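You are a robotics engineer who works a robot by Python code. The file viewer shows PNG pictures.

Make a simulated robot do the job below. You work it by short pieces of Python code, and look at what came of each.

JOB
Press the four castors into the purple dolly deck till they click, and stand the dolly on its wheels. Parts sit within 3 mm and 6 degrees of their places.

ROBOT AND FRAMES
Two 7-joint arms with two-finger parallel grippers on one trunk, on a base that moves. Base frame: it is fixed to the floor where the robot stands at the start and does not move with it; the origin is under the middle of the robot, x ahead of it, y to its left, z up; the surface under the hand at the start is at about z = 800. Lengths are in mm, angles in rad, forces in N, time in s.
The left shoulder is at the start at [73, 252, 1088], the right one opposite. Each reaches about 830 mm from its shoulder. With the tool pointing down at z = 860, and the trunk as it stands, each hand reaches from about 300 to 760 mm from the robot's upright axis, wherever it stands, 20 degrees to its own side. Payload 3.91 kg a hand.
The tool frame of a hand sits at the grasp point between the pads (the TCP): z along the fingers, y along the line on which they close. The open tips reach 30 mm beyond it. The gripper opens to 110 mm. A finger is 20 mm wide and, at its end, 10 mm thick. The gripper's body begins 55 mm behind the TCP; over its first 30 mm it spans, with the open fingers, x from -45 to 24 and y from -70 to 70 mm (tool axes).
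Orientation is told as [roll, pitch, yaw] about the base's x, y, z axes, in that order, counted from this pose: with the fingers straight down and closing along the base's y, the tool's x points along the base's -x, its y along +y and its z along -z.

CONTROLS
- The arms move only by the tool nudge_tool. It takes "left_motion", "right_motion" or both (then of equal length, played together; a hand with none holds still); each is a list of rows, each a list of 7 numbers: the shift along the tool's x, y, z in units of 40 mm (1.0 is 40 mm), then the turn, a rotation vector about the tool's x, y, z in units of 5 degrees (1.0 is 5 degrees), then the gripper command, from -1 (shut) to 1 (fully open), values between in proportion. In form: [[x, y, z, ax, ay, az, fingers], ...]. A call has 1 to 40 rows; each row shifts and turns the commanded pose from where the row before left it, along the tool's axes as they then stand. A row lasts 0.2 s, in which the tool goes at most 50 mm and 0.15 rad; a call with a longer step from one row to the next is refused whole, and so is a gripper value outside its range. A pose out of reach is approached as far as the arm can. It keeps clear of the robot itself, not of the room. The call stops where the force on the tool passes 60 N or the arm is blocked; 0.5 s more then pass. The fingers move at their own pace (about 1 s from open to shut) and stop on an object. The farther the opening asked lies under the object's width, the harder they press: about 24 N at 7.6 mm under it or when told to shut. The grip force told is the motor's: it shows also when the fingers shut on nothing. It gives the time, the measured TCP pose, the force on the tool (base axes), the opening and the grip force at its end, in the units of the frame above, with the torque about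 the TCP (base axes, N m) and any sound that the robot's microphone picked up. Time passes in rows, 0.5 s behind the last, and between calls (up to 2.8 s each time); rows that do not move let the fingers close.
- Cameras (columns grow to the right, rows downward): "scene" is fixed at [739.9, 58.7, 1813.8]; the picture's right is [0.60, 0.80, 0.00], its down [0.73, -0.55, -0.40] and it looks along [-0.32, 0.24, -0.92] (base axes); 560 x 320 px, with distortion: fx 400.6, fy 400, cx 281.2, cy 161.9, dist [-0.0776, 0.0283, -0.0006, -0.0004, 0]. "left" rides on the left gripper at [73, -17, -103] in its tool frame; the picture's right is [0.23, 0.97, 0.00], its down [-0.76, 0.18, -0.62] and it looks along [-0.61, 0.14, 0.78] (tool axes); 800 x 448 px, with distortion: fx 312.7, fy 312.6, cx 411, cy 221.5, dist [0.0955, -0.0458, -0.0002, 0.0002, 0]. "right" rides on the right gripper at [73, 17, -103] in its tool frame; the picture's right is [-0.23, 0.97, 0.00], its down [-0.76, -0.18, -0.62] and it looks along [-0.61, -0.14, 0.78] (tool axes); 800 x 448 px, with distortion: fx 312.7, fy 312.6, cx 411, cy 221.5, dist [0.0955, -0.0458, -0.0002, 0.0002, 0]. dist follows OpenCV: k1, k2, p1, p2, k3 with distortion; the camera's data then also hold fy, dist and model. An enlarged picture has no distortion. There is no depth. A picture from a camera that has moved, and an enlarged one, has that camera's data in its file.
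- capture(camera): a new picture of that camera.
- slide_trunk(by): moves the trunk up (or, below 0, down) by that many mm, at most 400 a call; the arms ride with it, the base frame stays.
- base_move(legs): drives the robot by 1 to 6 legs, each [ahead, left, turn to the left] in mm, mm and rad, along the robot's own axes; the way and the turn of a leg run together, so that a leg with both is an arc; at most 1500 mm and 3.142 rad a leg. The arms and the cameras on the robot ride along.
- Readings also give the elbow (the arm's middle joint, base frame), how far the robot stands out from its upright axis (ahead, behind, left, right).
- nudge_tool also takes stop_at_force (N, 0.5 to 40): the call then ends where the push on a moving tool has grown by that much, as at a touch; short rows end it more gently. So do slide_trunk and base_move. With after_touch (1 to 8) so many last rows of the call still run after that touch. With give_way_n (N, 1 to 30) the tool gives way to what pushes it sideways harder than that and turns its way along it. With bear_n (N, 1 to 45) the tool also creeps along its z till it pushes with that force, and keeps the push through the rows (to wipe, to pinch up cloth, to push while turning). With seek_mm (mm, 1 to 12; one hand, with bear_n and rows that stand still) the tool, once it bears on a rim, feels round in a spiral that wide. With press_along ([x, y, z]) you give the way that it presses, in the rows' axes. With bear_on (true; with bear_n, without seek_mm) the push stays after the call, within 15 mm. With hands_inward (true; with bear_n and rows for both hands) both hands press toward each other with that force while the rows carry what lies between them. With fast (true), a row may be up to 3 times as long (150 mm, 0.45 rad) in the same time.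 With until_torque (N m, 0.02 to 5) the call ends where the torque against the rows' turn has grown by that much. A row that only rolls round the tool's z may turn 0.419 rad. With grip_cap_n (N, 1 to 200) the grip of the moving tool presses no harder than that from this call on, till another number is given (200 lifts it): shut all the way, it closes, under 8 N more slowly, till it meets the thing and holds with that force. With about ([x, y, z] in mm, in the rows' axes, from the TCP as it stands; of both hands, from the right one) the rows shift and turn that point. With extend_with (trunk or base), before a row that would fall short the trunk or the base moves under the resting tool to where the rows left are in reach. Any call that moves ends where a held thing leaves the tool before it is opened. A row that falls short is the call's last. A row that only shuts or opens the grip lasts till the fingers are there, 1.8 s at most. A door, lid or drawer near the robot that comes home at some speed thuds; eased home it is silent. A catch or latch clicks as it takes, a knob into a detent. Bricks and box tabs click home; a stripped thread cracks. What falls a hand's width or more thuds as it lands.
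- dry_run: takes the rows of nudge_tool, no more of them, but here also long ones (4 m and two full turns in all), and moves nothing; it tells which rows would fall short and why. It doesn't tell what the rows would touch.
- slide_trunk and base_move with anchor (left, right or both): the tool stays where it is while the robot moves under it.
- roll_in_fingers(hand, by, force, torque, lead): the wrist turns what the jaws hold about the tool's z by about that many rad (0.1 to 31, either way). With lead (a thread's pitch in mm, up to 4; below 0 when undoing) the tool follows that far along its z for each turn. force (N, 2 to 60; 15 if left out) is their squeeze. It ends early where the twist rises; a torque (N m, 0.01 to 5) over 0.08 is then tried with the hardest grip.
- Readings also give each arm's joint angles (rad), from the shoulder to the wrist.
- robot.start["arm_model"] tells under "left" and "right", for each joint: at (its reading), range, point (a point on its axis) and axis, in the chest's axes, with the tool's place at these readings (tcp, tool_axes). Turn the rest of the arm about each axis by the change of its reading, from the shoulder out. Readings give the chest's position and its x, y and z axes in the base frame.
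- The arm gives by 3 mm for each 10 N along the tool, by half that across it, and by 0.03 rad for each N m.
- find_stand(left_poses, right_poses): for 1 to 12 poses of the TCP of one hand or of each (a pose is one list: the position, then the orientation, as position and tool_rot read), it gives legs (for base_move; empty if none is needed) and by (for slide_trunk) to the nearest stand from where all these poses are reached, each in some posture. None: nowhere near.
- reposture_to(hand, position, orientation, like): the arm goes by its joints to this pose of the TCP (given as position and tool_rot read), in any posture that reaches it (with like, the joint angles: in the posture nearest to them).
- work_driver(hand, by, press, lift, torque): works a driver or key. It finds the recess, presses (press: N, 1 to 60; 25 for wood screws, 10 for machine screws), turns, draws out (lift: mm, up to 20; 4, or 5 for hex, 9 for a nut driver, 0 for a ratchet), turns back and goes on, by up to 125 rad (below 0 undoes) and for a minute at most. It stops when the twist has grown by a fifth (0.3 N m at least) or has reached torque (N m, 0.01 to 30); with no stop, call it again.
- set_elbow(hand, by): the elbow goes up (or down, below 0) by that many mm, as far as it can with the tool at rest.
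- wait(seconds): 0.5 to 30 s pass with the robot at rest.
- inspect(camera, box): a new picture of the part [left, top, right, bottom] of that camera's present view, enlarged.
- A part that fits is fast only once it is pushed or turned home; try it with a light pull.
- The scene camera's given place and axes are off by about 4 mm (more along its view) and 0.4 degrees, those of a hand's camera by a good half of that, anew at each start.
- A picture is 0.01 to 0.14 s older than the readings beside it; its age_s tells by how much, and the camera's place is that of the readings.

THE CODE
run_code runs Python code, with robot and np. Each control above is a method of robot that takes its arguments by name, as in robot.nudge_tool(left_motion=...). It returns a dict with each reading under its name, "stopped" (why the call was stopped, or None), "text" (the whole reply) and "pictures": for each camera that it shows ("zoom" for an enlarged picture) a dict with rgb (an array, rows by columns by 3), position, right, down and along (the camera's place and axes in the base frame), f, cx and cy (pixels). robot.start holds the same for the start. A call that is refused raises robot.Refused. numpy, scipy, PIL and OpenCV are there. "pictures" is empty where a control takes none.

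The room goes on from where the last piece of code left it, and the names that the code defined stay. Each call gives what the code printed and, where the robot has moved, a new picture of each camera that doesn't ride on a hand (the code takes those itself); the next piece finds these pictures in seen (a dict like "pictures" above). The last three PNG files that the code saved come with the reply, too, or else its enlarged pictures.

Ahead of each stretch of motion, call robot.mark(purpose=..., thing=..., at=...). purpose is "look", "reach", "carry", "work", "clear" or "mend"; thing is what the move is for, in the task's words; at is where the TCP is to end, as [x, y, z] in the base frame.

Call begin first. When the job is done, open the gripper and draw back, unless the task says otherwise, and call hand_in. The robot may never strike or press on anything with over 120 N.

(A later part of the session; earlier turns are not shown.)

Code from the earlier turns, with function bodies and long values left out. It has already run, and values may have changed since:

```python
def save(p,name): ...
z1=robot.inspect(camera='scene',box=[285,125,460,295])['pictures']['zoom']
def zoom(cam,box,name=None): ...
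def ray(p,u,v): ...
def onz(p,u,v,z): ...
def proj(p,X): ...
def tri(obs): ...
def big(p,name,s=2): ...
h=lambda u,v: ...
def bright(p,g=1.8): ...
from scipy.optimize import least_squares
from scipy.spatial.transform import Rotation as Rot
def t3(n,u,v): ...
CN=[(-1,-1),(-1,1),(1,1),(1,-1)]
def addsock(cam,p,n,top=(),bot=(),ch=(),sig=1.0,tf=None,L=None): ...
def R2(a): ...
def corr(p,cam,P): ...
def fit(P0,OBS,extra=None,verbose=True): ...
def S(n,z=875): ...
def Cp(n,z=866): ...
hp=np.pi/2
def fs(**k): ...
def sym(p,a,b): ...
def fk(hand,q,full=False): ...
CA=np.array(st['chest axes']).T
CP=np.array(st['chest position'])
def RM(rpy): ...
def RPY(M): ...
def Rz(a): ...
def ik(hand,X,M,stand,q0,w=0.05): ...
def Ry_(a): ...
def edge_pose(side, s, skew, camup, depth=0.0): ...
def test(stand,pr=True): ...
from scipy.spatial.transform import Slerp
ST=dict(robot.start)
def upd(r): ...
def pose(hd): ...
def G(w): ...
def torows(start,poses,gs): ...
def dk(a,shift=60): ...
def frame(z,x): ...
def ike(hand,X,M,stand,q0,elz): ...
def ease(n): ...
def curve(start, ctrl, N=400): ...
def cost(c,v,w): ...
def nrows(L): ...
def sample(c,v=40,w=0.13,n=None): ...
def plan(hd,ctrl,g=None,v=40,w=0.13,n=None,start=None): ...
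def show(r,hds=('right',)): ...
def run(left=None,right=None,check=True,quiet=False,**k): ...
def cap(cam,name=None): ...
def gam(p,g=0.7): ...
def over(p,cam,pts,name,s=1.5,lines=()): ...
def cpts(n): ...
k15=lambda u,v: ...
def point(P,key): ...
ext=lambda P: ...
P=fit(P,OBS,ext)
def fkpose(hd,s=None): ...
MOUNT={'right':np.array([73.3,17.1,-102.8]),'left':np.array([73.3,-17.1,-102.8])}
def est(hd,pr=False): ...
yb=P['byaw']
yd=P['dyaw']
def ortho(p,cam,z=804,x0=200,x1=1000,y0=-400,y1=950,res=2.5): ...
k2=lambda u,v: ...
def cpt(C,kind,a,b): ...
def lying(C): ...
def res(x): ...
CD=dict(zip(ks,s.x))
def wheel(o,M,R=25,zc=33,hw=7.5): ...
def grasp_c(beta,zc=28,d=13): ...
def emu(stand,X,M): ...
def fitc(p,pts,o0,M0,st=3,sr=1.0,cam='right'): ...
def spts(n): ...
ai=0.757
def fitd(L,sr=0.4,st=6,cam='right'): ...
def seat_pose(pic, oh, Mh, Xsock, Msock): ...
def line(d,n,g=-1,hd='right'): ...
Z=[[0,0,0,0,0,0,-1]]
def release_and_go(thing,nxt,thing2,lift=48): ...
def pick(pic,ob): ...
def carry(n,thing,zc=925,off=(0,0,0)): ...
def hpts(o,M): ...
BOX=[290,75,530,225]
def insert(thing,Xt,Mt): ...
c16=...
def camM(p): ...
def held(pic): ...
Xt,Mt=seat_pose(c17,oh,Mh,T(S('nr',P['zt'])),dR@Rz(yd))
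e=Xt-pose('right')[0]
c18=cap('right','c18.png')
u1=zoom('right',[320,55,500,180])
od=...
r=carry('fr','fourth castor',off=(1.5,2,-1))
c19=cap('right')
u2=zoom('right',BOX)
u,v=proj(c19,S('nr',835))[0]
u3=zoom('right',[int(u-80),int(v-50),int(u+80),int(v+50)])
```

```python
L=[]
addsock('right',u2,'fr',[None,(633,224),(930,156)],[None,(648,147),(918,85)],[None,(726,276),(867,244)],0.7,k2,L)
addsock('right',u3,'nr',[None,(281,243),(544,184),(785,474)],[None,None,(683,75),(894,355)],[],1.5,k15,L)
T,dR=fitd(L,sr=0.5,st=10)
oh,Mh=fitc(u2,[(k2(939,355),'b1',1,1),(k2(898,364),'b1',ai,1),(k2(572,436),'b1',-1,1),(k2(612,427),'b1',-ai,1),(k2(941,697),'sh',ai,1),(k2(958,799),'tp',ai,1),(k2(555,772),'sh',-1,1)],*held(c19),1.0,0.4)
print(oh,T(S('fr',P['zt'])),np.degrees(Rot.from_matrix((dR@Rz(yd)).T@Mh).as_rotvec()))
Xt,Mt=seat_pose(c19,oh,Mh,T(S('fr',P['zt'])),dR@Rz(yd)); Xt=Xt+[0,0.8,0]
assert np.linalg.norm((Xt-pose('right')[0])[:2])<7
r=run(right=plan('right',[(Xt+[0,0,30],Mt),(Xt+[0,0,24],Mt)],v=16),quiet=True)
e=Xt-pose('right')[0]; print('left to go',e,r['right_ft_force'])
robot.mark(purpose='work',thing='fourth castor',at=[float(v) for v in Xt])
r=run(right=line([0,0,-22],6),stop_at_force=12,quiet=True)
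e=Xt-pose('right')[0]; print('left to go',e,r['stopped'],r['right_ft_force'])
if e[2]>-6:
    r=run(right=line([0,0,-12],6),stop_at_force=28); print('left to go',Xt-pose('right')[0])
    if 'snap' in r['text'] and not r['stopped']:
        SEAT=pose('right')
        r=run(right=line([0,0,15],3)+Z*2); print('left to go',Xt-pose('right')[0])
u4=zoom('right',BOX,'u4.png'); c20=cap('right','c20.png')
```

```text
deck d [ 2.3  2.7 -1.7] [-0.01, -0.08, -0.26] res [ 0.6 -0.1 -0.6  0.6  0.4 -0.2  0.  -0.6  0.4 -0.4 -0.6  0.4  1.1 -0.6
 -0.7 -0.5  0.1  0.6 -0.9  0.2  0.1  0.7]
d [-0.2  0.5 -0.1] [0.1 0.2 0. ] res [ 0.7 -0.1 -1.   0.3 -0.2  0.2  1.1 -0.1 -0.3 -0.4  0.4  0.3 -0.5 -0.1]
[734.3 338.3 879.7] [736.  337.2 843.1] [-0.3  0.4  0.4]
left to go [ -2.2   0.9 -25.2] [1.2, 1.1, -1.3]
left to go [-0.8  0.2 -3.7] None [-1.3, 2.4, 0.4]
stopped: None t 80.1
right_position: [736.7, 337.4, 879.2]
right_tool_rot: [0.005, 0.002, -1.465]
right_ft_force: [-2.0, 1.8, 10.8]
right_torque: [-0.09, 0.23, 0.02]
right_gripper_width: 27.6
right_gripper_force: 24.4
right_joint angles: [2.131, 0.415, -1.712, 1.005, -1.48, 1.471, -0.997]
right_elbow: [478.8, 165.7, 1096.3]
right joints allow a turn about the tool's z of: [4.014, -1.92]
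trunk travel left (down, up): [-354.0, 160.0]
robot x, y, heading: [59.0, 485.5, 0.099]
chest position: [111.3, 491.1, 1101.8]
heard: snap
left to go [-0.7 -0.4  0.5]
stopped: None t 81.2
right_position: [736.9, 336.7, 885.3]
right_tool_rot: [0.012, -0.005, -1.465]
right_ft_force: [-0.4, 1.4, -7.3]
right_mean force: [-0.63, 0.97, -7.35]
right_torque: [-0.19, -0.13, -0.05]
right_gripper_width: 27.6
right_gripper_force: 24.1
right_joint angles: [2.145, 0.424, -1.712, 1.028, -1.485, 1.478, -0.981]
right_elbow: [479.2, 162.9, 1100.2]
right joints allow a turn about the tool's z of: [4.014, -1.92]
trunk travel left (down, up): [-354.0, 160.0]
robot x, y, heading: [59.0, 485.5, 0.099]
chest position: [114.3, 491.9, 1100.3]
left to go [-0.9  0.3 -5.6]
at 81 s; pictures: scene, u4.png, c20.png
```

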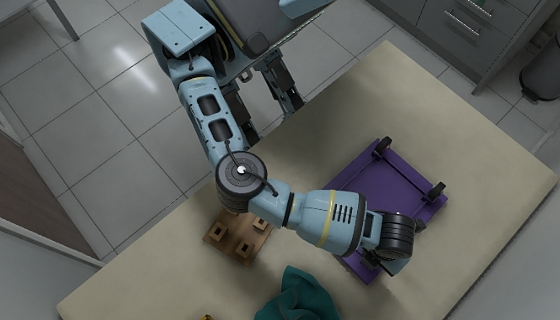

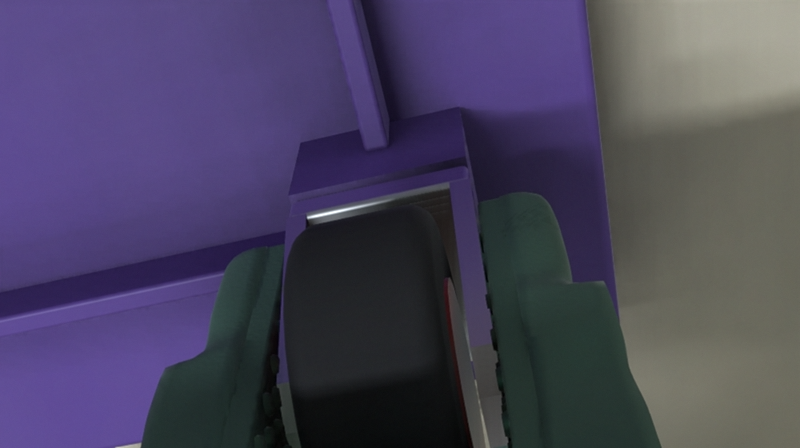

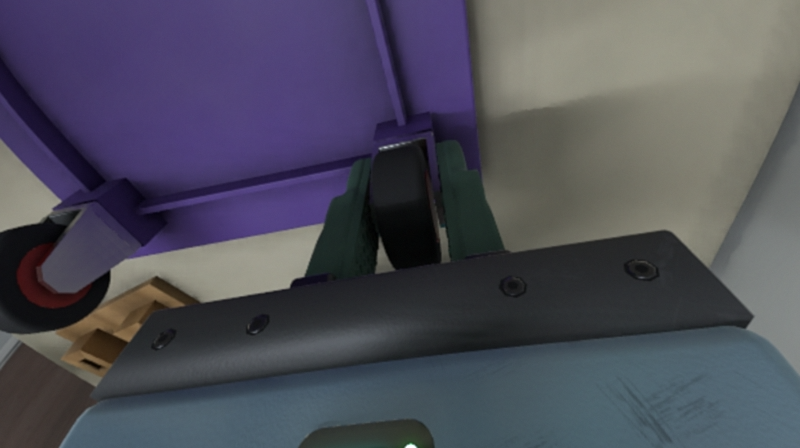

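```python
yd2=0.107; D=Rz(yd2); ex,ey,ez=D.T
ZT=801.8
DC=np.array([736.4,337.2,ZT])-87.2*ex+118.7*ey; piv=DC-124.2*ex
stand=np.array(ST['robot x, y, heading'],float)
def dk(a):
    return piv,Ry_(-np.radians(a))@D
XL,ML=edge_pose(1,178,0.,False)
o,Rr=dk(40); XL0,ML0=o+Rr@XL+ey*75,Rr@ML
q0=np.array(ST['left_joint angles'])
B=Rz(stand[2]); cp=np.r_[stand[:2],0]+B@CP; ca=B@CA
for elz in (1030,1080):
    q,e,el,wr=ike('left',XL0,ML0,stand,np.array([1.9,.7,-1.7,1.4,0,.9,2.2]),elz); print(np.round(q,2).tolist(),e,el,wr)
    for t in np.linspace(0,1,9):
        x,m,pts,_=fk('left',q0+(q-q0)*t,True); print(round(t,2),cp+ca@x,'elbow',cp+ca@pts[3],'wrist',cp+ca@pts[5])
print(XL0,np.round(RPY(ML0),3).tolist())
for cu in (True,False):
    X,M=edge_pose(1,178,0.,cu); o,Rr=dk(40)
    print(cu,robot.dry_run(left_motion=torows(pose('left'),[(o+Rr@X+ey*75,Rr@M),(o+Rr@X,Rr@M)],0))['text'])
```

```text
[1.9, 0.79, -1.75, 1.39, 0.15, 0.98, 2.03] 5.949374151533836e-07 [ 333.   983.3 1030. ] [597.8 865.1 923.9]
0.0 [ 428.5  985.6 1098.7] elbow [ 131.  1044.  1232.4] wrist [ 428.9  985.8 1288.7]
0.12 [ 471.2 1066.7 1057.8] elbow [ 103.7 1063.1 1185.9] wrist [ 408.2 1059.7 1237. ]
0.25 [ 512.2 1127.5 1014.5] elbow [  95.4 1074.5 1133.4] wrist [ 400.8 1104.8 1166.8]
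0.38 [ 560.7 1148.   974.6] elbow [ 107.  1077.9 1082.1] wrist [ 413.1 1117.1 1090.2]
0.5 [ 618.5 1116.5  948.2] elbow [ 136.7 1073.  1038.9] wrist [ 443.8 1097.6 1020.5]
0.62 [ 672.9 1031.6  940.6] elbow [ 180.2 1060.3 1009.5] wrist [ 485.9 1052.2  967.3]
0.75 [699.8 906.4 945.4] elbow [ 231.7 1040.5  997.7] wrist [529.8 990.6 934.8]
0.88 [680.1 772.8 945. ] elbow [ 284.8 1014.5 1004.9] wrist [568.  924.4 921.5]
1.0 [618.  676.2 923.9] elbow [ 333.   983.3 1030. ] wrist [597.8 865.1 923.9]
[2.14, 0.72, -2.16, 1.39, 0.5, 1.05, 1.8] 2.5769567659976166e-06 [ 353.   970.1 1080. ] [597.8 865.1 923.9]
0.0 [ 428.5  985.6 1098.7] elbow [ 131.  1044.  1232.4] wrist [ 428.9  985.8 1288.7]
0.12 [ 466.8 1063.  1047.9] elbow [ 101.1 1064.1 1182.4] wrist [ 406.4 1065.4 1228. ]
0.25 [ 508.6 1114.3  990.3] elbow [  94.4 1075.5 1125.9] wrist [ 400.6 1108.8 1146.6]
0.38 [ 562.3 1120.9  937.6] elbow [ 111.7 1077.5 1072.7] wrist [ 418.3 1111.8 1061.3]
0.5 [ 625.9 1075.2  905.6] elbow [ 149.6 1070.5 1032. ] wrist [ 455.1 1078.8  988.9]
0.62 [681.6 981.8 901.7] elbow [ 201.1 1055.1 1010.6] wrist [ 499.6 1021.4  939.5]
0.75 [704.3 859.5 916.6] elbow [ 257.8 1032.3 1011.9] wrist [540.6 956.  914.3]
0.88 [679.2 743.4 928.9] elbow [ 311.  1003.6 1036.1] wrist [572.7 899.5 909.7]
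1.0 [618.  676.2 923.9] elbow [ 353.   970.1 1080. ] wrist [597.8 865.1 923.9]
[618.  676.2 923.9] [-1.571, -0.698, 0.107]
True left hand would fall short: row 1, 2 (row 1: joint 1, 5 at its end (1 is at the shoulder); short by 96.0 mm and 0.646 rad; another posture of the arm reaches the last pose; with extend_with the robot looks for a place from which the rows are in reach)
False left hand would fall short: row 1, 2 (row 1: joint 1, 5 at its end (1 is at the shoulder); short by 68.0 mm and 0.297 rad; another posture of the arm reaches the last pose; with extend_with the robot looks for a place from which the rows are in reach)
at 81 s; pictures: scene
```

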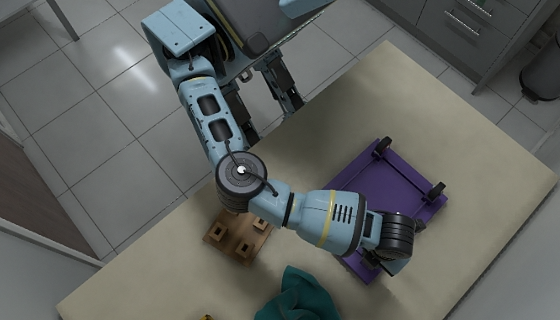

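```python
qf,_,_,_=ike('left',XL0,ML0,stand,np.array([1.9,.7,-1.7,1.4,0,.9,2.2]),1030)
o,Rr=dk(40)
robot.mark(purpose='reach',thing='dolly deck',at=[float(v) for v in o+Rr@XL])
for t in (0.86,0.8,0.75,0.71):
    qm=q0+(qf-q0)*t; x,m=fk('left',qm); X=cp+ca@x; M=Rot.from_matrix(ca@m).as_matrix(); X[2]=985
    q,e,el,wr=ike('left',X,M,stand,qm,1035); print(t,X,np.round(q,2).tolist(),e,el,wr)
    try:
        r=upd(robot.reposture_to(hand='left',position=[float(v) for v in X],orientation=[float(v) for v in RPY(M)],like=[float(v) for v in q])); show(r,('left','right')); break
    except robot.Refused as ex_: print('refused',ex_)
l2=cap('left','l2.png')
```

```text
0.86 [685.1 787.8 985. ] [1.85, 1.0, -1.58, 1.5, 0.51, 0.58, 1.79] 4.830036230503706e-07 [ 279.  1025.5 1035. ] [563.9 932.2 961.2]
stopped: None t 86.3
left_position: [686.3, 786.8, 984.4]
left_tool_rot: [-1.729, -0.679, 0.798]
left_ft_force: [0.0, 0.3, -0.3]
left_torque: [0.0, 0.02, 0.04]
left_gripper_width: 109.6
left_gripper_force: 0.0
left_joint angles: [1.841, 0.991, -1.571, 1.485, 0.503, 0.581, 1.803]
left_elbow: [278.1, 1022.1, 1036.1]
right_position: [736.9, 337.1, 885.2]
right_tool_rot: [0.008, -0.002, -1.463]
right_ft_force: [-0.2, 0.4, -6.5]
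right_torque: [-0.12, -0.09, -0.04]
right_gripper_width: 27.4
right_gripper_force: 24.3
right_joint angles: [2.159, 0.421, -1.738, 1.026, -1.459, 1.466, -0.984]
right_elbow: [480.2, 165.8, 1103.3]
trunk travel left (down, up): [-354.0, 160.0]
robot x, y, heading: [59.0, 485.5, 0.099]
chest position: [114.4, 491.9, 1100.0]
at 86 s; pictures: scene, l2.png
```

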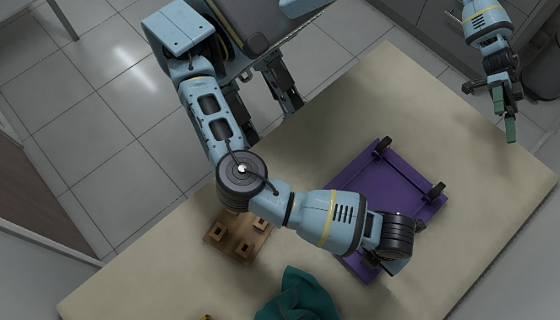

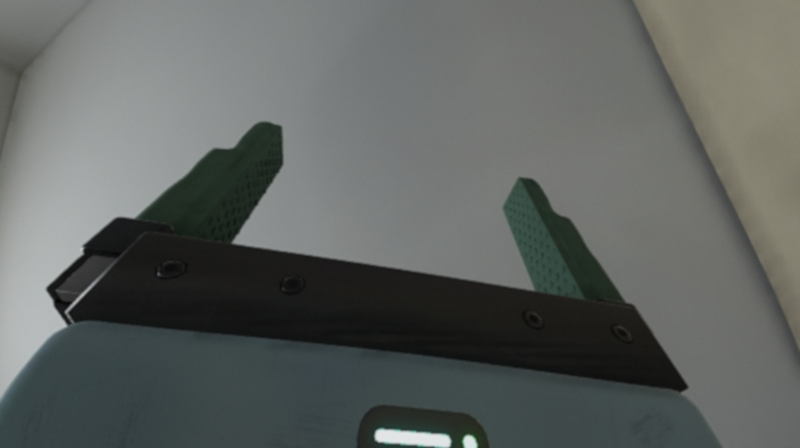

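```python
XF,MF=np.array([736.7,337.3,879.0]),RM([0,0,yd2-hp])
def rt(a):
    Rr=Ry_(-np.radians(a)); return piv+Rr@(XF-piv),Rr@MF
XR,MR=edge_pose(-1,112,np.radians(18),False)
TH=72.; CF=DC+ey*120-ex*35
def dk2(a,hz=148.):
    Rr=Ry_(-np.radians(a))@D; c0=piv+Ry_(-np.radians(TH))@D@[124.2,0,10]
    f=np.clip((a-TH-6)/(174-TH),0,1); c=c0+(CF-c0)*f; c[2]=ZT+hz
    return c-Rr@[124.2,0,10],Rr
def hands(d): o,Rr=d; return (o+Rr@XL,Rr@ML),(o+Rr@XR,Rr@MR)
Ls=[(XL0,ML0),(XL0,ML0),hands(dk(40))[0],hands(dk(40))[0],hands(dk(55))[0],hands(dk(TH))[0],hands(dk(TH))[0]]
X,M=rt(40); Xr,Mr=hands(dk(TH))[1]
Rs=[rt(20),rt(40),rt(40),(X-ey*60-M[:,2]*15,M),(X-ey*135,frame(ey-0.7*ez,ex)),(Xr-Mr[:,2]*75,Mr),(Xr,Mr)]
for a,hz in ((90,148),(110,148),(135,148),(160,138),(180,108),(180,92)):
    l,r_=hands(dk2(a,hz)); Ls.append(l); Rs.append(r_)
Ls.append((l[0]+ey*60,l[1])); Rs.append((r_[0]-r_[1][:,2]*60,r_[1]))
print(robot.dry_run(left_motion=torows(pose('left'),Ls,0),right_motion=torows(pose('right'),Rs,0))['text'])
for x,m in Rs[3:]: print('R tcp',x,'wrist',x-m[:,2]*190,'cam',x+m@MOUNT['right'])
for x,m in Ls[3:]: print('L tcp',x,'wrist',x-m[:,2]*190,'cam',x+m@MOUNT['left'])
print('cloth tip',tri([(corr(c18,'right',P),576,24),(corr(c16,'right',P),675,118),(corr(z1,'scene',P),122,259)]))
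```

```text
every row is in reach
R tcp [ 634.9  266.  1008.5] wrist [ 513.5  253.  1154.1] cam [ 574.4  333.2 1098.3]
R tcp [652.5 192.5 997. ] wrist [ 669.2   37.7 1106. ] cam [ 735.5  106.8 1042. ]
R tcp [569.9 210.1 933.5] wrist [607.2  32.3 989.3] cam [554.9  87.3 902.6]
R tcp [555.1 280.2 911.4] wrist [592.5 102.5 967.2] cam [540.2 157.5 880.6]
R tcp [564.4 295.4 937.6] wrist [583.7 115.7 996.3] cam [560.3 173.9 899.7]
R tcp [577.8 320.5 938.3] wrist [577.2 138.7 993.5] cam [587.6 200.5 896.8]
R tcp [593.8 351.8 941.2] wrist [571.9 167.7 982.7] cam [621.3 233.7 902.3]
R tcp [608.2 382.9 935.6] wrist [572.7 197.4 955.7] cam [650.7 266.4 906.6]
R tcp [618.2 407.7 909.8] wrist [579.1 221.7 909.8] cam [668.8 292.  892.7]
R tcp [618.2 407.7 893.8] wrist [579.1 221.7 893.8] cam [668.8 292.  876.7]
R tcp [605.9 349.  893.8] wrist [566.8 163.  893.8] cam [656.4 233.3 876.7]
L tcp [626.1 601.6 923.9] wrist [605.8 790.5 923.9] cam [548.3 696.7 889.9]
L tcp [590.2 597.8 953.3] wrist [569.9 786.7 953.3] cam [523.5 694.  903.1]
L tcp [542.1 592.6 974.2] wrist [521.8 781.5 974.2] cam [492.4 690.7 909.7]
L tcp [542.1 592.6 974.2] wrist [521.8 781.5 974.2] cam [492.4 690.7 909.7]
L tcp [ 531.1  605.6 1003.6] wrist [ 510.8  794.5 1003.6] cam [503.1 706.  930.3]
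L tcp [ 522.1  628.3 1000.4] wrist [ 501.8  817.2 1000.4] cam [520.1 731.5 925.6]
L tcp [514.1 657.  987.8] wrist [493.8 846.  987.8] cam [542.6 763.5 923.9]
L tcp [513.2 686.5 958.2] wrist [492.9 875.4 958.2] cam [564.9 795.5 917.1]
L tcp [519.3 710.8 909.8] wrist [499.  899.8 909.8] cam [581.2 820.9 892.7]
L tcp [519.3 710.8 893.8] wrist [499.  899.8 893.8] cam [581.2 820.9 876.7]
L tcp [512.8 770.5 893.8] wrist [492.6 959.4 893.8] cam [574.7 880.5 876.7]
cloth tip (array([621.2, 176. , 802.6]), [1.2, 0.2, 1.3])
at 86 s; pictures: scene
```

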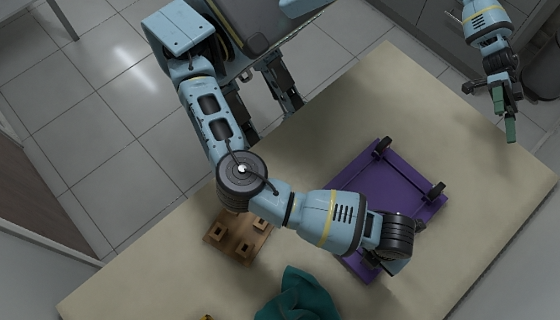

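```python
n=13
robot.mark(purpose='work',thing='dolly',at=[float(v) for v in rt(40)[0]])
rr=torows(pose('right'),[rt(1.8+(40-1.8)*e) for e in ease(n)],-1)
rl=plan('left',[(XL0+ey*40,ML0),(XL0-ey*10,ML0)],G(60),n=n)
r=run(left=rl,right=rr)
l3=cap('left'); c21=cap('right','c21.png')
def deckpts(d):
    o,Rr=d; return [o+Rr@[x,y,z] for x in(0,248.4) for y in(-158.4,158.4) for z in(0,20)]+[o+Rr@[124.2+sx*87.2+a*13.8,sy*118.7+b*16.8,41.2] for sx in(-1,1) for sy in(-1,1) for a,b in CN]
def decklines(d):
    o,Rr=d; out=[]
    for z in(0,20):
        c=np.array([o+Rr@[124.2+a*124.2,b*158.4,z] for a,b in CN+CN[:1]]); out+=[np.linspace(c[i],c[i+1],20) for i in range(4)]
    return out
over(l3,'left',deckpts(dk(40)),'l3.png')
zq=zoom('scene',[270,105,460,290]); over(zq,'scene',deckpts(dk(40)),'zq.png',2,decklines(dk(40)))
```

```text
stopped: None t 89.3
left_position: [619.2, 668.1, 924.2]
left_tool_rot: [-1.577, -0.702, 0.109]
left_ft_force: [0.6, 0.8, -0.5]
left_torque: [0.0, -0.03, -0.03]
left_gripper_width: 59.7
left_gripper_force: 0.1
left_joint angles: [1.909, 0.771, -1.775, 1.381, 0.185, 0.974, 1.997]
left_elbow: [338.2, 977.4, 1033.6]
right_position: [637.5, 326.2, 998.9]
right_tool_rot: [0.697, 0.003, -1.463]
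right_ft_force: [-0.2, 1.3, -7.0]
right_torque: [-0.04, 0.15, -0.01]
right_gripper_width: 27.4
right_gripper_force: 23.8
right_joint angles: [2.407, 0.888, -1.752, 2.096, -2.042, 1.285, -0.279]
right_elbow: [402.8, 24.8, 1153.2]
left joints allow a turn about the tool's z of: [5.76, -1.396]
right joints allow a turn about the tool's z of: [3.84, -2.967]
trunk travel left (down, up): [-354.0, 160.0]
robot x, y, heading: [59.0, 485.5, 0.099]
chest position: [113.1, 491.5, 1098.9]
at 89 s; pictures: scene, c21.png, l3.png, zq.png
```

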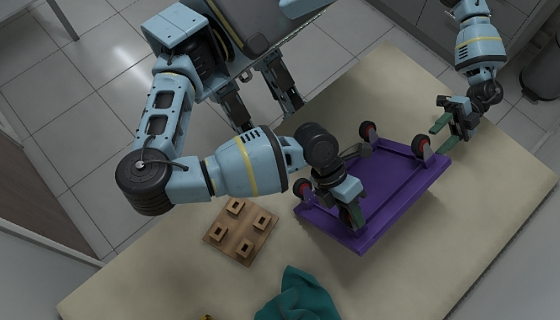

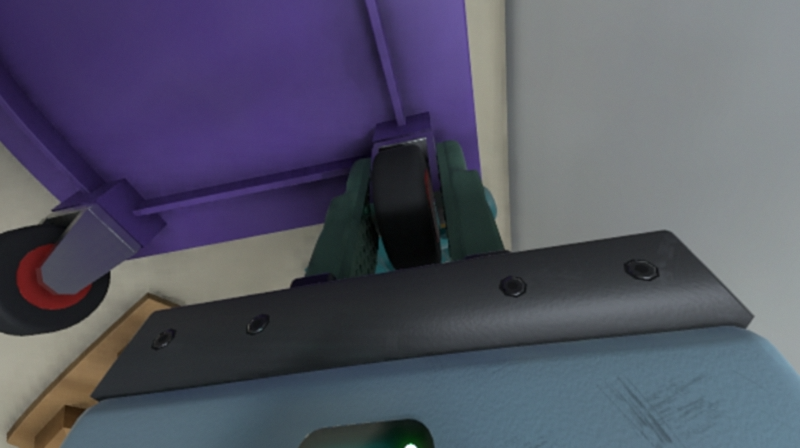

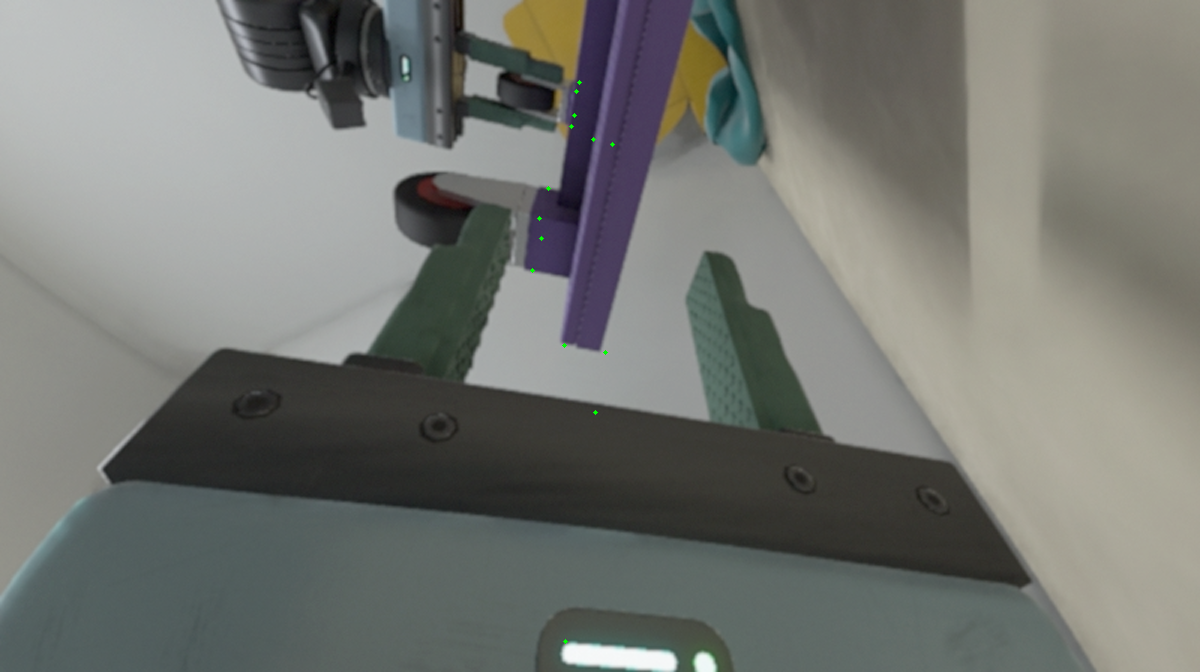

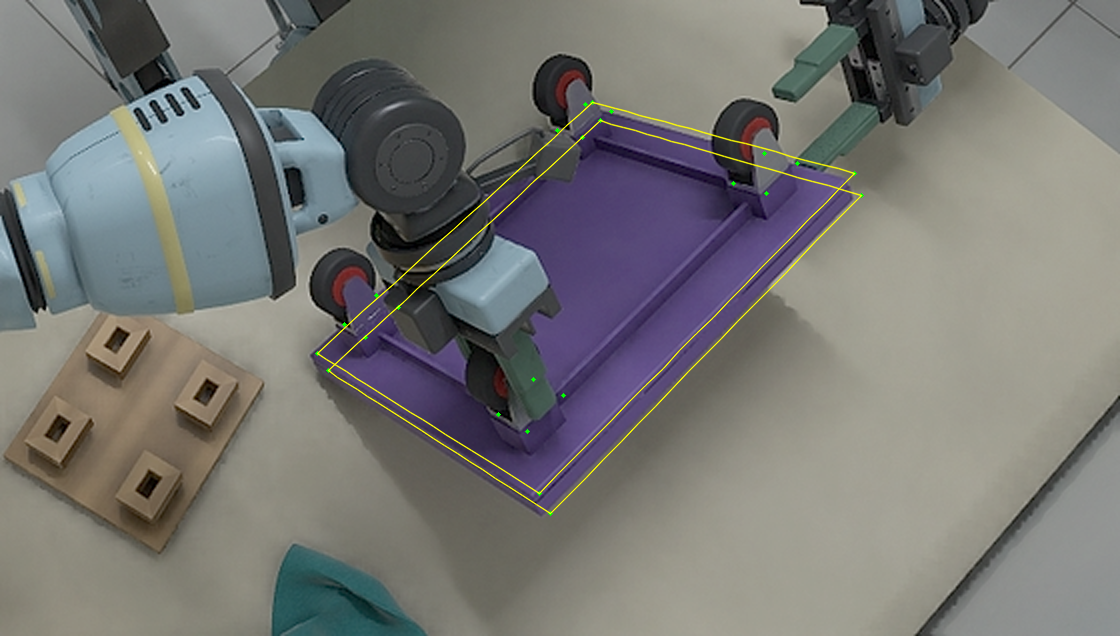

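```python
t1=zoom('left',[290,100,530,250]); X,M=pose('left'); Xc=l3['position']-M@MOUNT['left']
fp=[Xc+M@[a*9.9,b*(59.7/2+1.2),30] for a in(-1,1) for b in(-1,1)]
over(t1,'left',deckpts(dk(40))+fp,'t1.png',1.5)
```

```text
at 89 s; pictures: t1.png
```

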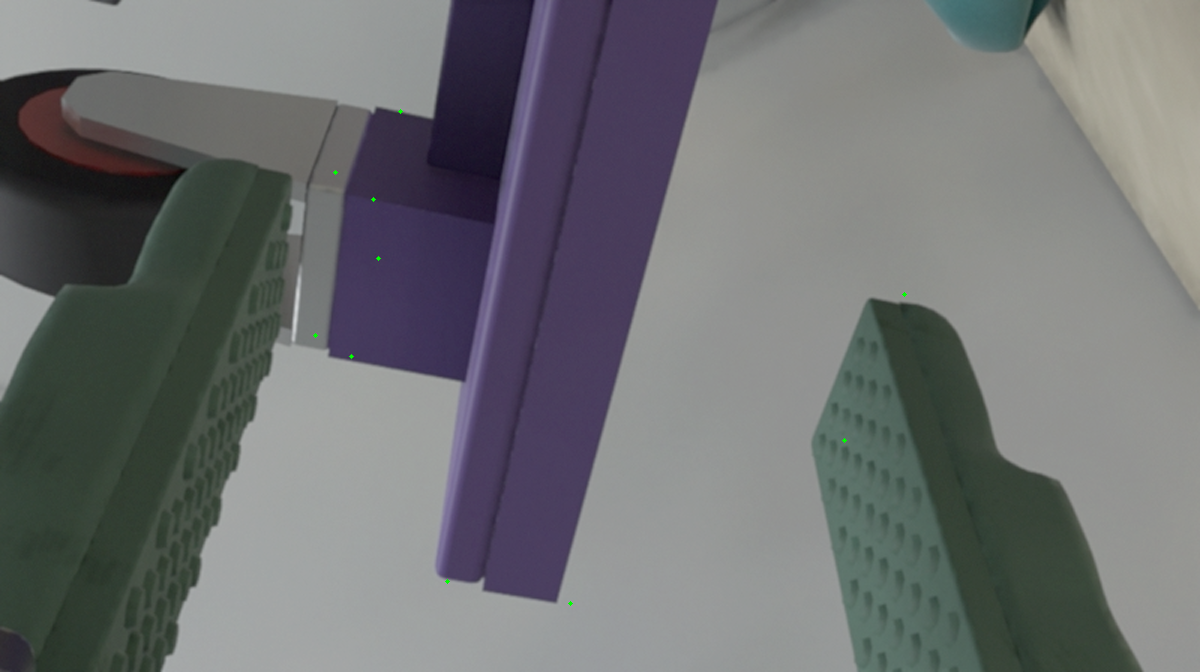

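```python
def camfit(p,cam,hd,pts,w):
    X,M=pose(hd); Xc=p['position']-M@MOUNT[hd]
    def mk(x):
        Q=dict(P); Q.update({cam+str(i):x[i] for i in range(6)}); return Q
    def res(x):
        q=corr(p,cam,mk(x)); r=[]
        for uv,a,b in pts: r+=list((proj(q,Xc+M@[a*9.9,b*(w/2+1.2),30])[0]-uv)/1.5)
        return np.r_[r,x[:3]/1.7,x[3:]/np.radians(0.3)]
    s=least_squares(res,np.zeros(6)); print('cam',s.x[:3],np.degrees(s.x[3:]),s.fun[:-6]); return mk(s.x)
Q=camfit(t1,'left','left',[(k15(293,177),1,-1),(k15(869,297),1,1),(k15(811,442),-1,1)],59.7)
def fitdeck(q,d,pts,edges=(),st=5,sr=1.5):
    o,Rr=d; c=np.array([124.2,0,10])
    def mk(x):
        R_=Rr@Rot.from_rotvec(x[3:]).as_matrix(); return o+Rr@(c+x[:3])-R_@c,R_
    def res(x):
        o_,R_=mk(x); r=[]
        for uv,X in pts: r+=list((proj(q,o_+R_@np.array(X,float))[0]-uv)/2)
        for uv,A,B_ in edges:
            a,b=proj(q,[o_+R_@np.array(A,float),o_+R_@np.array(B_,float)]); t=(b-a)/np.linalg.norm(b-a); e=np.array(uv)-a; r.append((t[0]*e[1]-t[1]*e[0])/2)
        return np.r_[r,x[:3]/st,x[3:]/np.radians(sr)]
    s=least_squares(res,np.zeros(6)); print('deck',s.x[:3],np.degrees(s.x[3:]),s.fun[:-6]); return mk(s.x)
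dL=fitdeck(corr(t1,'left',Q),dk(40),[(k15(557,602),[248.4,158.4,0]),(k15(434,580),[248.4,158.4,20]),(k15(376,108),[197.6,101.9,41.2]),(k15(347,194),[197.6,135.5,41.2]),(k15(329,356),[225.2,135.5,41.2])],[(k15(718,1),[150,158.4,0],[248,158.4,0])])
o,Rr=dk(40); print(Rr.T@(dL[0]+dL[1]@XL-(o+Rr@XL)), pose('left')[0]-Xc)
```

```text
cam [ 3.1  0.3 -3.9] [-0.1  0.3  0.2] [-0.4 -0.6  0.3 -0.1  0.4  0.9]
deck [-0.8  0.   1.4] [-0.8  0.3  0.5] [ 0.1 -0.2 -0.8  0.6 -0.3 -0.4  0.8  0.2  0.4 -0.1 -0.3]
[-2.2  0.5 -1.1] [1.  0.4 0.5]
at 89 s; pictures: none, as the robot has not moved
```

```python
o,Rr=dk(40)
Xg=dL[0]+dL[1]@(XL+[0,1.,0]); Mg=Slerp([0,1],Rot.from_matrix([Rr@ML,dL[1]@ML]))([0.5])[0].as_matrix()
robot.mark(purpose='reach',thing='dolly deck',at=[float(v) for v in Xg])
rl=plan('left',[(Xg,Mg)],v=22,start=(Xc,pose('left')[1]))+[[0,0,0,0,0,0,-1]]
r=run(left=rl,quiet=True); show(r,('left','right'))
l4=cap('left','l4.png')
zq=zoom('scene',[370,105,480,185]); over(zq,'scene',[],'zq.png',2)
```

```text
stopped: None t 92.1
left_position: [624.2, 603.7, 920.8]
left_tool_rot: [-1.577, -0.689, 0.108]
left_ft_force: [0.5, 0.3, 0.5]
left_torque: [0.02, -0.09, 0.0]
left_gripper_width: 19.9
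left_gripper_force: 23.4
left_joint angles: [1.89, 0.656, -1.747, 1.396, 0.197, 0.843, 1.995]
left_elbow: [359.9, 949.8, 1024.2]
right_position: [637.8, 326.0, 998.8]
right_tool_rot: [0.697, 0.003, -1.461]
right_ft_force: [-0.5, 0.1, -6.0]
right_torque: [0.07, 0.05, 0.03]
right_gripper_width: 27.4
right_gripper_force: 23.3
right_joint angles: [2.407, 0.89, -1.752, 2.096, -2.044, 1.283, -0.281]
right_elbow: [401.9, 25.0, 1154.6]
left joints allow a turn about the tool's z of: [5.76, -1.396]
trunk travel left (down, up): [-354.0, 160.0]
robot x, y, heading: [59.0, 485.5, 0.099]
chest position: [113.2, 491.5, 1098.9]
at 92 s; pictures: scene, l4.png, zq.png
```

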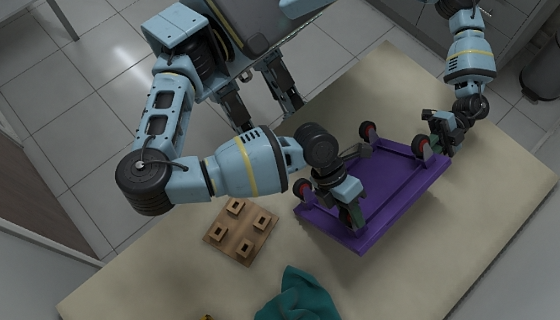

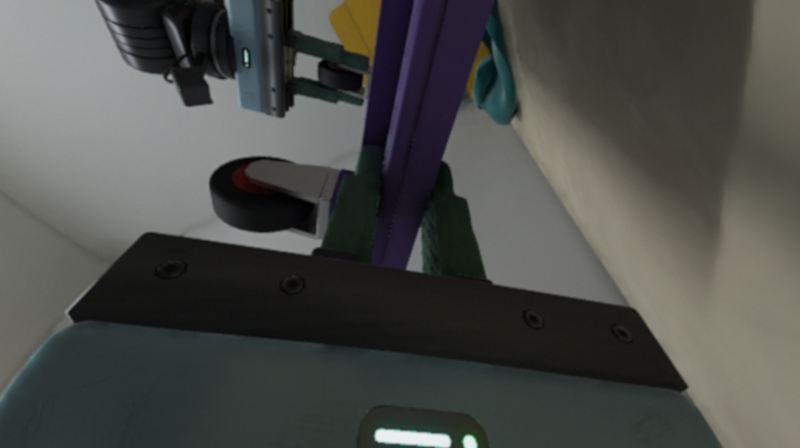

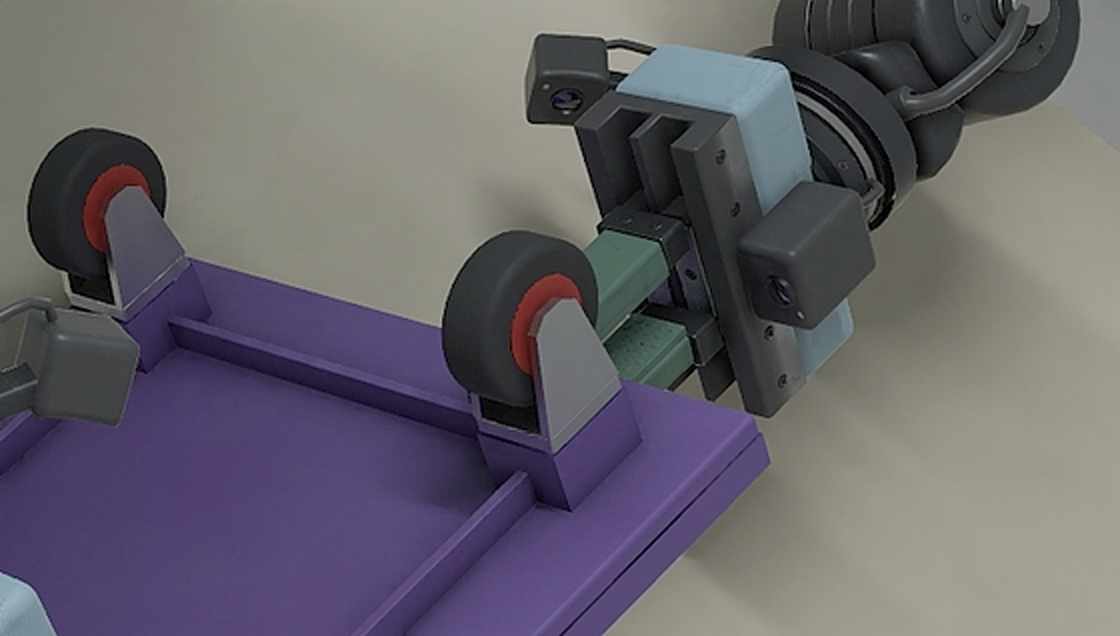

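```python
L40=pose('left'); X,M=pose('right')
robot.mark(purpose='clear',thing='fourth castor',at=[float(v) for v in X-ey*60])
r=run(left=line([0,0,2.5],1,hd='left'),right=[[0,0,0,0,0,0,G(64)]]) if False else run(right=[[0,0,0,0,0,0,G(64)]],quiet=True)
show(r,('left','right'))
l5=cap('left','l5.png'); c22=cap('right','c22.png')
zq=zoom('scene',[270,105,460,290]); over(zq,'scene',deckpts(dk(40)),'zq.png',2,decklines(dk(40)))
```

```text
stopped: None t 93.2
left_position: [623.8, 603.1, 920.7]
left_tool_rot: [-1.572, -0.689, 0.113]
left_ft_force: [-0.1, 0.4, 0.0]
left_mean force: [0.11, 0.18, -0.04]
left_torque: [0.19, 0.08, 0.11]
left_gripper_width: 19.9
left_gripper_force: 23.6
left_joint angles: [1.89, 0.663, -1.749, 1.408, 0.197, 0.831, 1.995]
left_elbow: [358.6, 949.9, 1024.1]
right_position: [638.6, 325.8, 997.7]
right_tool_rot: [0.697, 0.003, -1.461]
right_ft_force: [0.7, 0.1, 0.0]
right_mean force: [-0.18, -0.11, -1.81]
right_torque: [0.0, 0.03, 0.0]
right_gripper_width: 63.6
right_gripper_force: 0.1
right_joint angles: [2.405, 0.89, -1.751, 2.094, -2.044, 1.281, -0.283]
right_elbow: [401.9, 25.0, 1154.6]
right joints allow a turn about the tool's z of: [3.84, -2.967]
trunk travel left (down, up): [-354.0, 160.0]
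robot x, y, heading: [59.0, 485.5, 0.099]
chest position: [113.1, 491.8, 1098.9]
at 93 s; pictures: scene, l5.png, c22.png, zq.png
```

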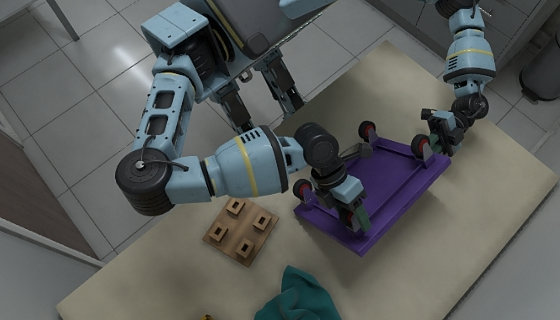

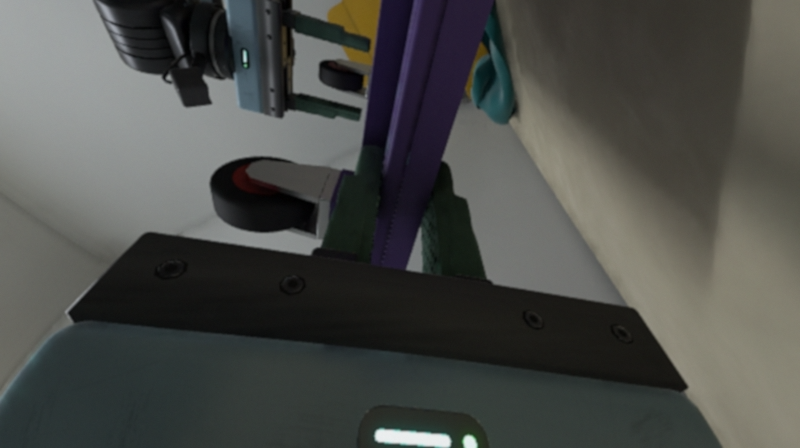

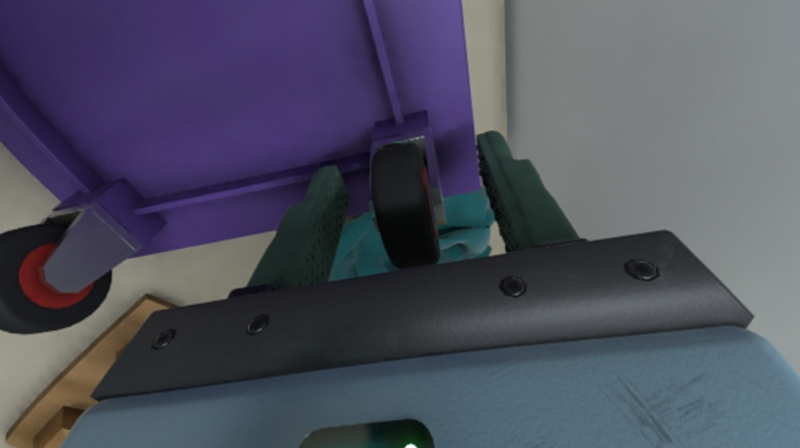

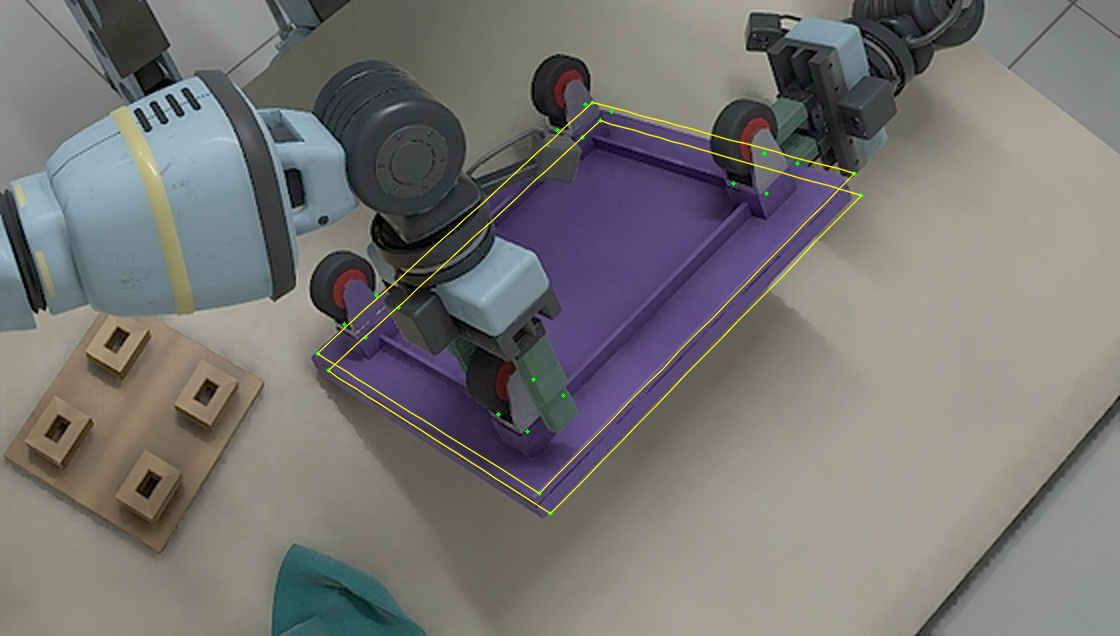

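```python
def handcloud(hd,w):
    def box(x,y,z): return np.array(np.meshgrid(np.linspace(*x,4),np.linspace(*y,7),np.linspace(*z,4))).reshape(3,-1).T
    c=MOUNT[hd]; sp=Rot.random(60,random_state=0).apply([1,0,0])
    fing=np.vstack([box((-10,10),(s*w/2,s*(w/2+14)),(-55,30)) for s in(-1,1)])
    body=np.vstack([box((-24,24),(-66,66),(-105,-55)),box((-50,-24),(-20,20),(-100,-60)),c+sp*30,np.array([0,0,-190])+sp*60])
    return fing,body
def boxdist(Pn,lo,hi): return np.linalg.norm(np.maximum(np.maximum(np.array(lo)-Pn,Pn-np.array(hi)),0),axis=1).min()
def deckdist(W,d):
    o,Rr=d; Pn=(W-o)@Rr
    return min([boxdist(Pn,[0,-158.4,0],[248.4,158.4,20]),boxdist(Pn,[34,-121,20],[214,121,34])]+[boxdist(Pn,[124.2+a*87.2-14,b*118.7-25,20],[124.2+a*87.2+14,b*118.7+25,103]) for a,b in CN])
X,M=pose('right'); Xr,Mr=hands(dk(TH))[1]
cv=curve((X,M),[(X-ey*70-M[:,2]*15,M),(X-ey*150-ex*10,frame(ey-0.7*ez,ex)),(Xr-Mr[:,2]*70,Mr)])
Rp=sample(cv,35,0.14); n=len(Rp); print(n)
angs=np.r_[[40]*5,40+(TH-40)*ease(n-7),TH,TH]
fi,bo=handcloud('right',64)
for (x,m),a in zip(Rp,angs):
    print(round(a),x,round(deckdist(x+fi@m.T,dk(a))),round(deckdist(x+bo@m.T,dk(a))),round((x+bo@m.T)[:,2].min()))
L40=pose('left')
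def lt(a):
    Rr=Ry_(-np.radians(a-40)); return piv+Rr@(L40[0]-piv),Rr@L40[1]
rl=torows(L40,[lt(a) for a in angs],-1); rr=torows((X,M),Rp,G(64))
print(robot.dry_run(left_motion=rl,right_motion=rr)['text'])
```

```text
32
40 [638.4 319.3 998.7] 15 31 999
40 [ 638.1  303.5 1001. ] 17 34 1002
40 [ 637.9  279.9 1003.7] 19 38 1008
40 [ 638.1  260.9 1005. ] 29 44 1015
40 [ 638.4  248.5 1005.4] 36 52 1022
40 [ 638.8  239.1 1005.3] 41 58 1028
41 [ 639.3  231.6 1005. ] 42 62 1035
42 [ 639.7  225.2 1004.6] 42 64 1042
43 [ 640.2  219.7 1004. ] 41 64 1042
45 [ 640.6  214.9 1003.4] 40 64 1037
46 [ 640.8  210.5 1002.4] 40 67 1028
48 [ 640.4  206.7 1001.1] 42 74 1019
49 [639.4 203.4 999.3] 43 82 1010
51 [637.9 200.7 997.1] 45 90 1002
52 [635.9 198.6 994.6] 42 96 995
54 [633.4 197.  991.8] 39 97 989
55 [630.6 196.  988.7] 37 96 980
57 [627.4 195.5 985.4] 36 96 972
58 [624.  195.3 982. ] 37 96 964
60 [620.3 195.5 978.3] 36 96 957
61 [616.4 196.1 974.6] 36 96 951
63 [612.3 197.  970.7] 36 96 942
64 [608.  198.1 966.8] 36 97 929
66 [603.5 199.5 962.6] 38 99 918
67 [598.8 201.2 958.4] 41 103 907
69 [593.9 203.1 954. ] 43 108 897
70 [588.7 205.2 949.4] 44 109 889
71 [583.3 207.7 944.5] 44 108 883
72 [577.5 210.4 939.5] 43 107 877
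72 [573.1 212.6 935.6] 41 107 874
72 [570.1 214.1 933. ] 40 106 872
72 [568.9 214.7 932. ] 39 106 871
every row is in reach
at 93 s; pictures: scene
```

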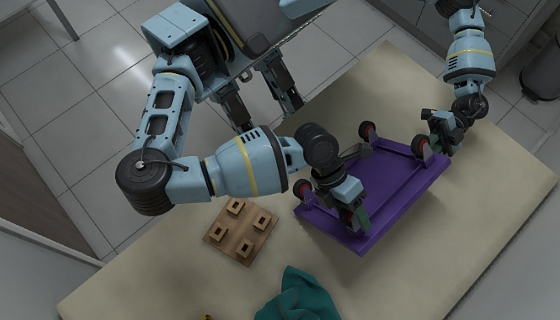

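```python
robot.mark(purpose='reach',thing='dolly deck',at=[float(v) for v in Xr])
r=run(left=rl,right=rr)
c23=cap('right'); over(c23,'right',deckpts(dk(TH)),'c23.png'); l6=cap('left','l6.png')
zq=zoom('scene',[250,95,450,290]); over(zq,'scene',deckpts(dk(TH)),'zq.png',2,decklines(dk(TH)))
```

```text
stopped: None t 100.0
left_position: [542.3, 593.2, 972.1]
left_tool_rot: [-1.605, -1.253, 0.141]
left_ft_force: [0.2, 0.3, -6.7]
left_torque: [0.17, -0.14, 0.02]
left_gripper_width: 19.9
left_gripper_force: 23.9
left_joint angles: [1.845, 0.871, -1.593, 1.847, 0.049, 0.588, 1.573]
left_elbow: [308.5, 999.5, 1031.3]
right_position: [568.4, 216.7, 932.3]
right_tool_rot: [0.813, -1.131, 0.913]
right_ft_force: [0.5, -0.4, 0.0]
right_torque: [0.03, 0.04, 0.01]
right_gripper_width: 63.6
right_gripper_force: 0.0
right_joint angles: [2.147, 1.225, -1.934, 1.529, -0.201, 1.306, 1.639]
right_elbow: [324.8, -45.4, 1082.8]
left joints allow a turn about the tool's z of: [5.585, -2.094]
right joints allow a turn about the tool's z of: [1.571, -4.887]
trunk travel left (down, up): [-354.0, 160.0]
robot x, y, heading: [59.0, 485.5, 0.099]
chest position: [113.1, 491.7, 1099.3]
at 100 s; pictures: scene, c23.png, l6.png, zq.png
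```

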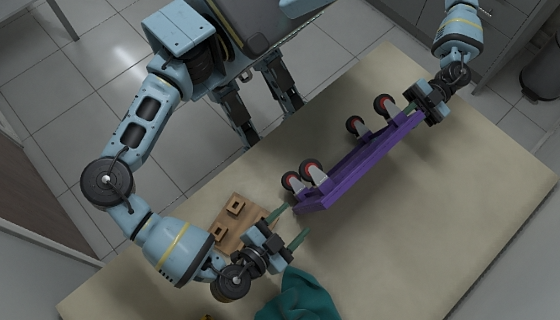

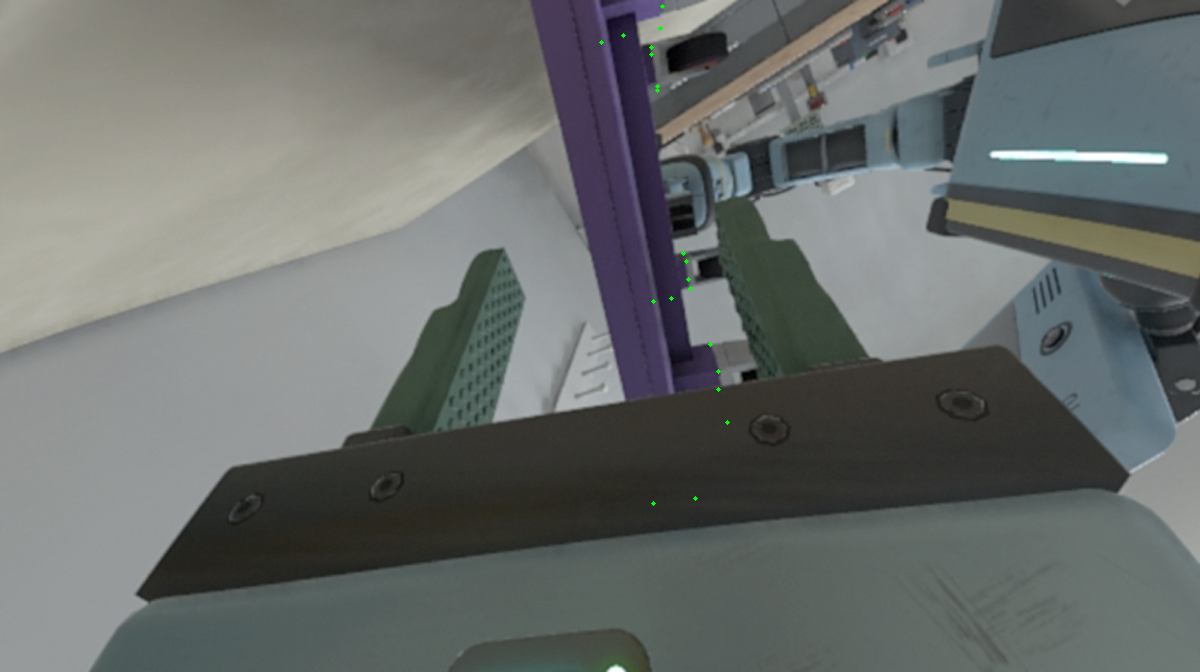

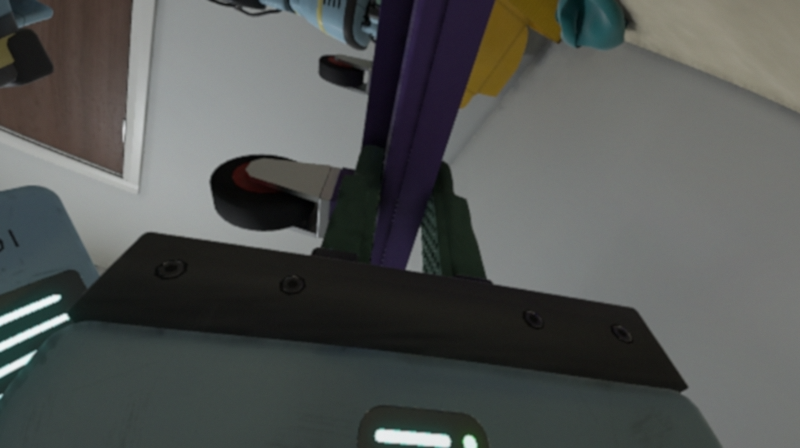

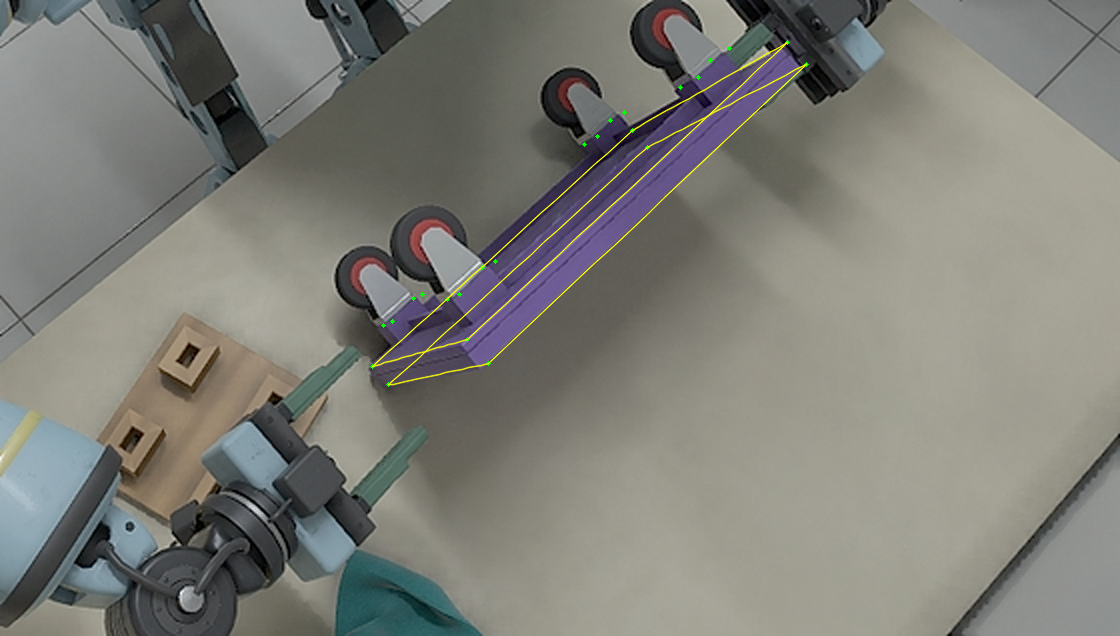

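```python
t2=zoom('right',[300,0,540,290]); over(t2,'right',deckpts(dk(TH)),'t2.png',2,decklines(dk(TH)))
```

```text
at 100 s; pictures: t2.png
```

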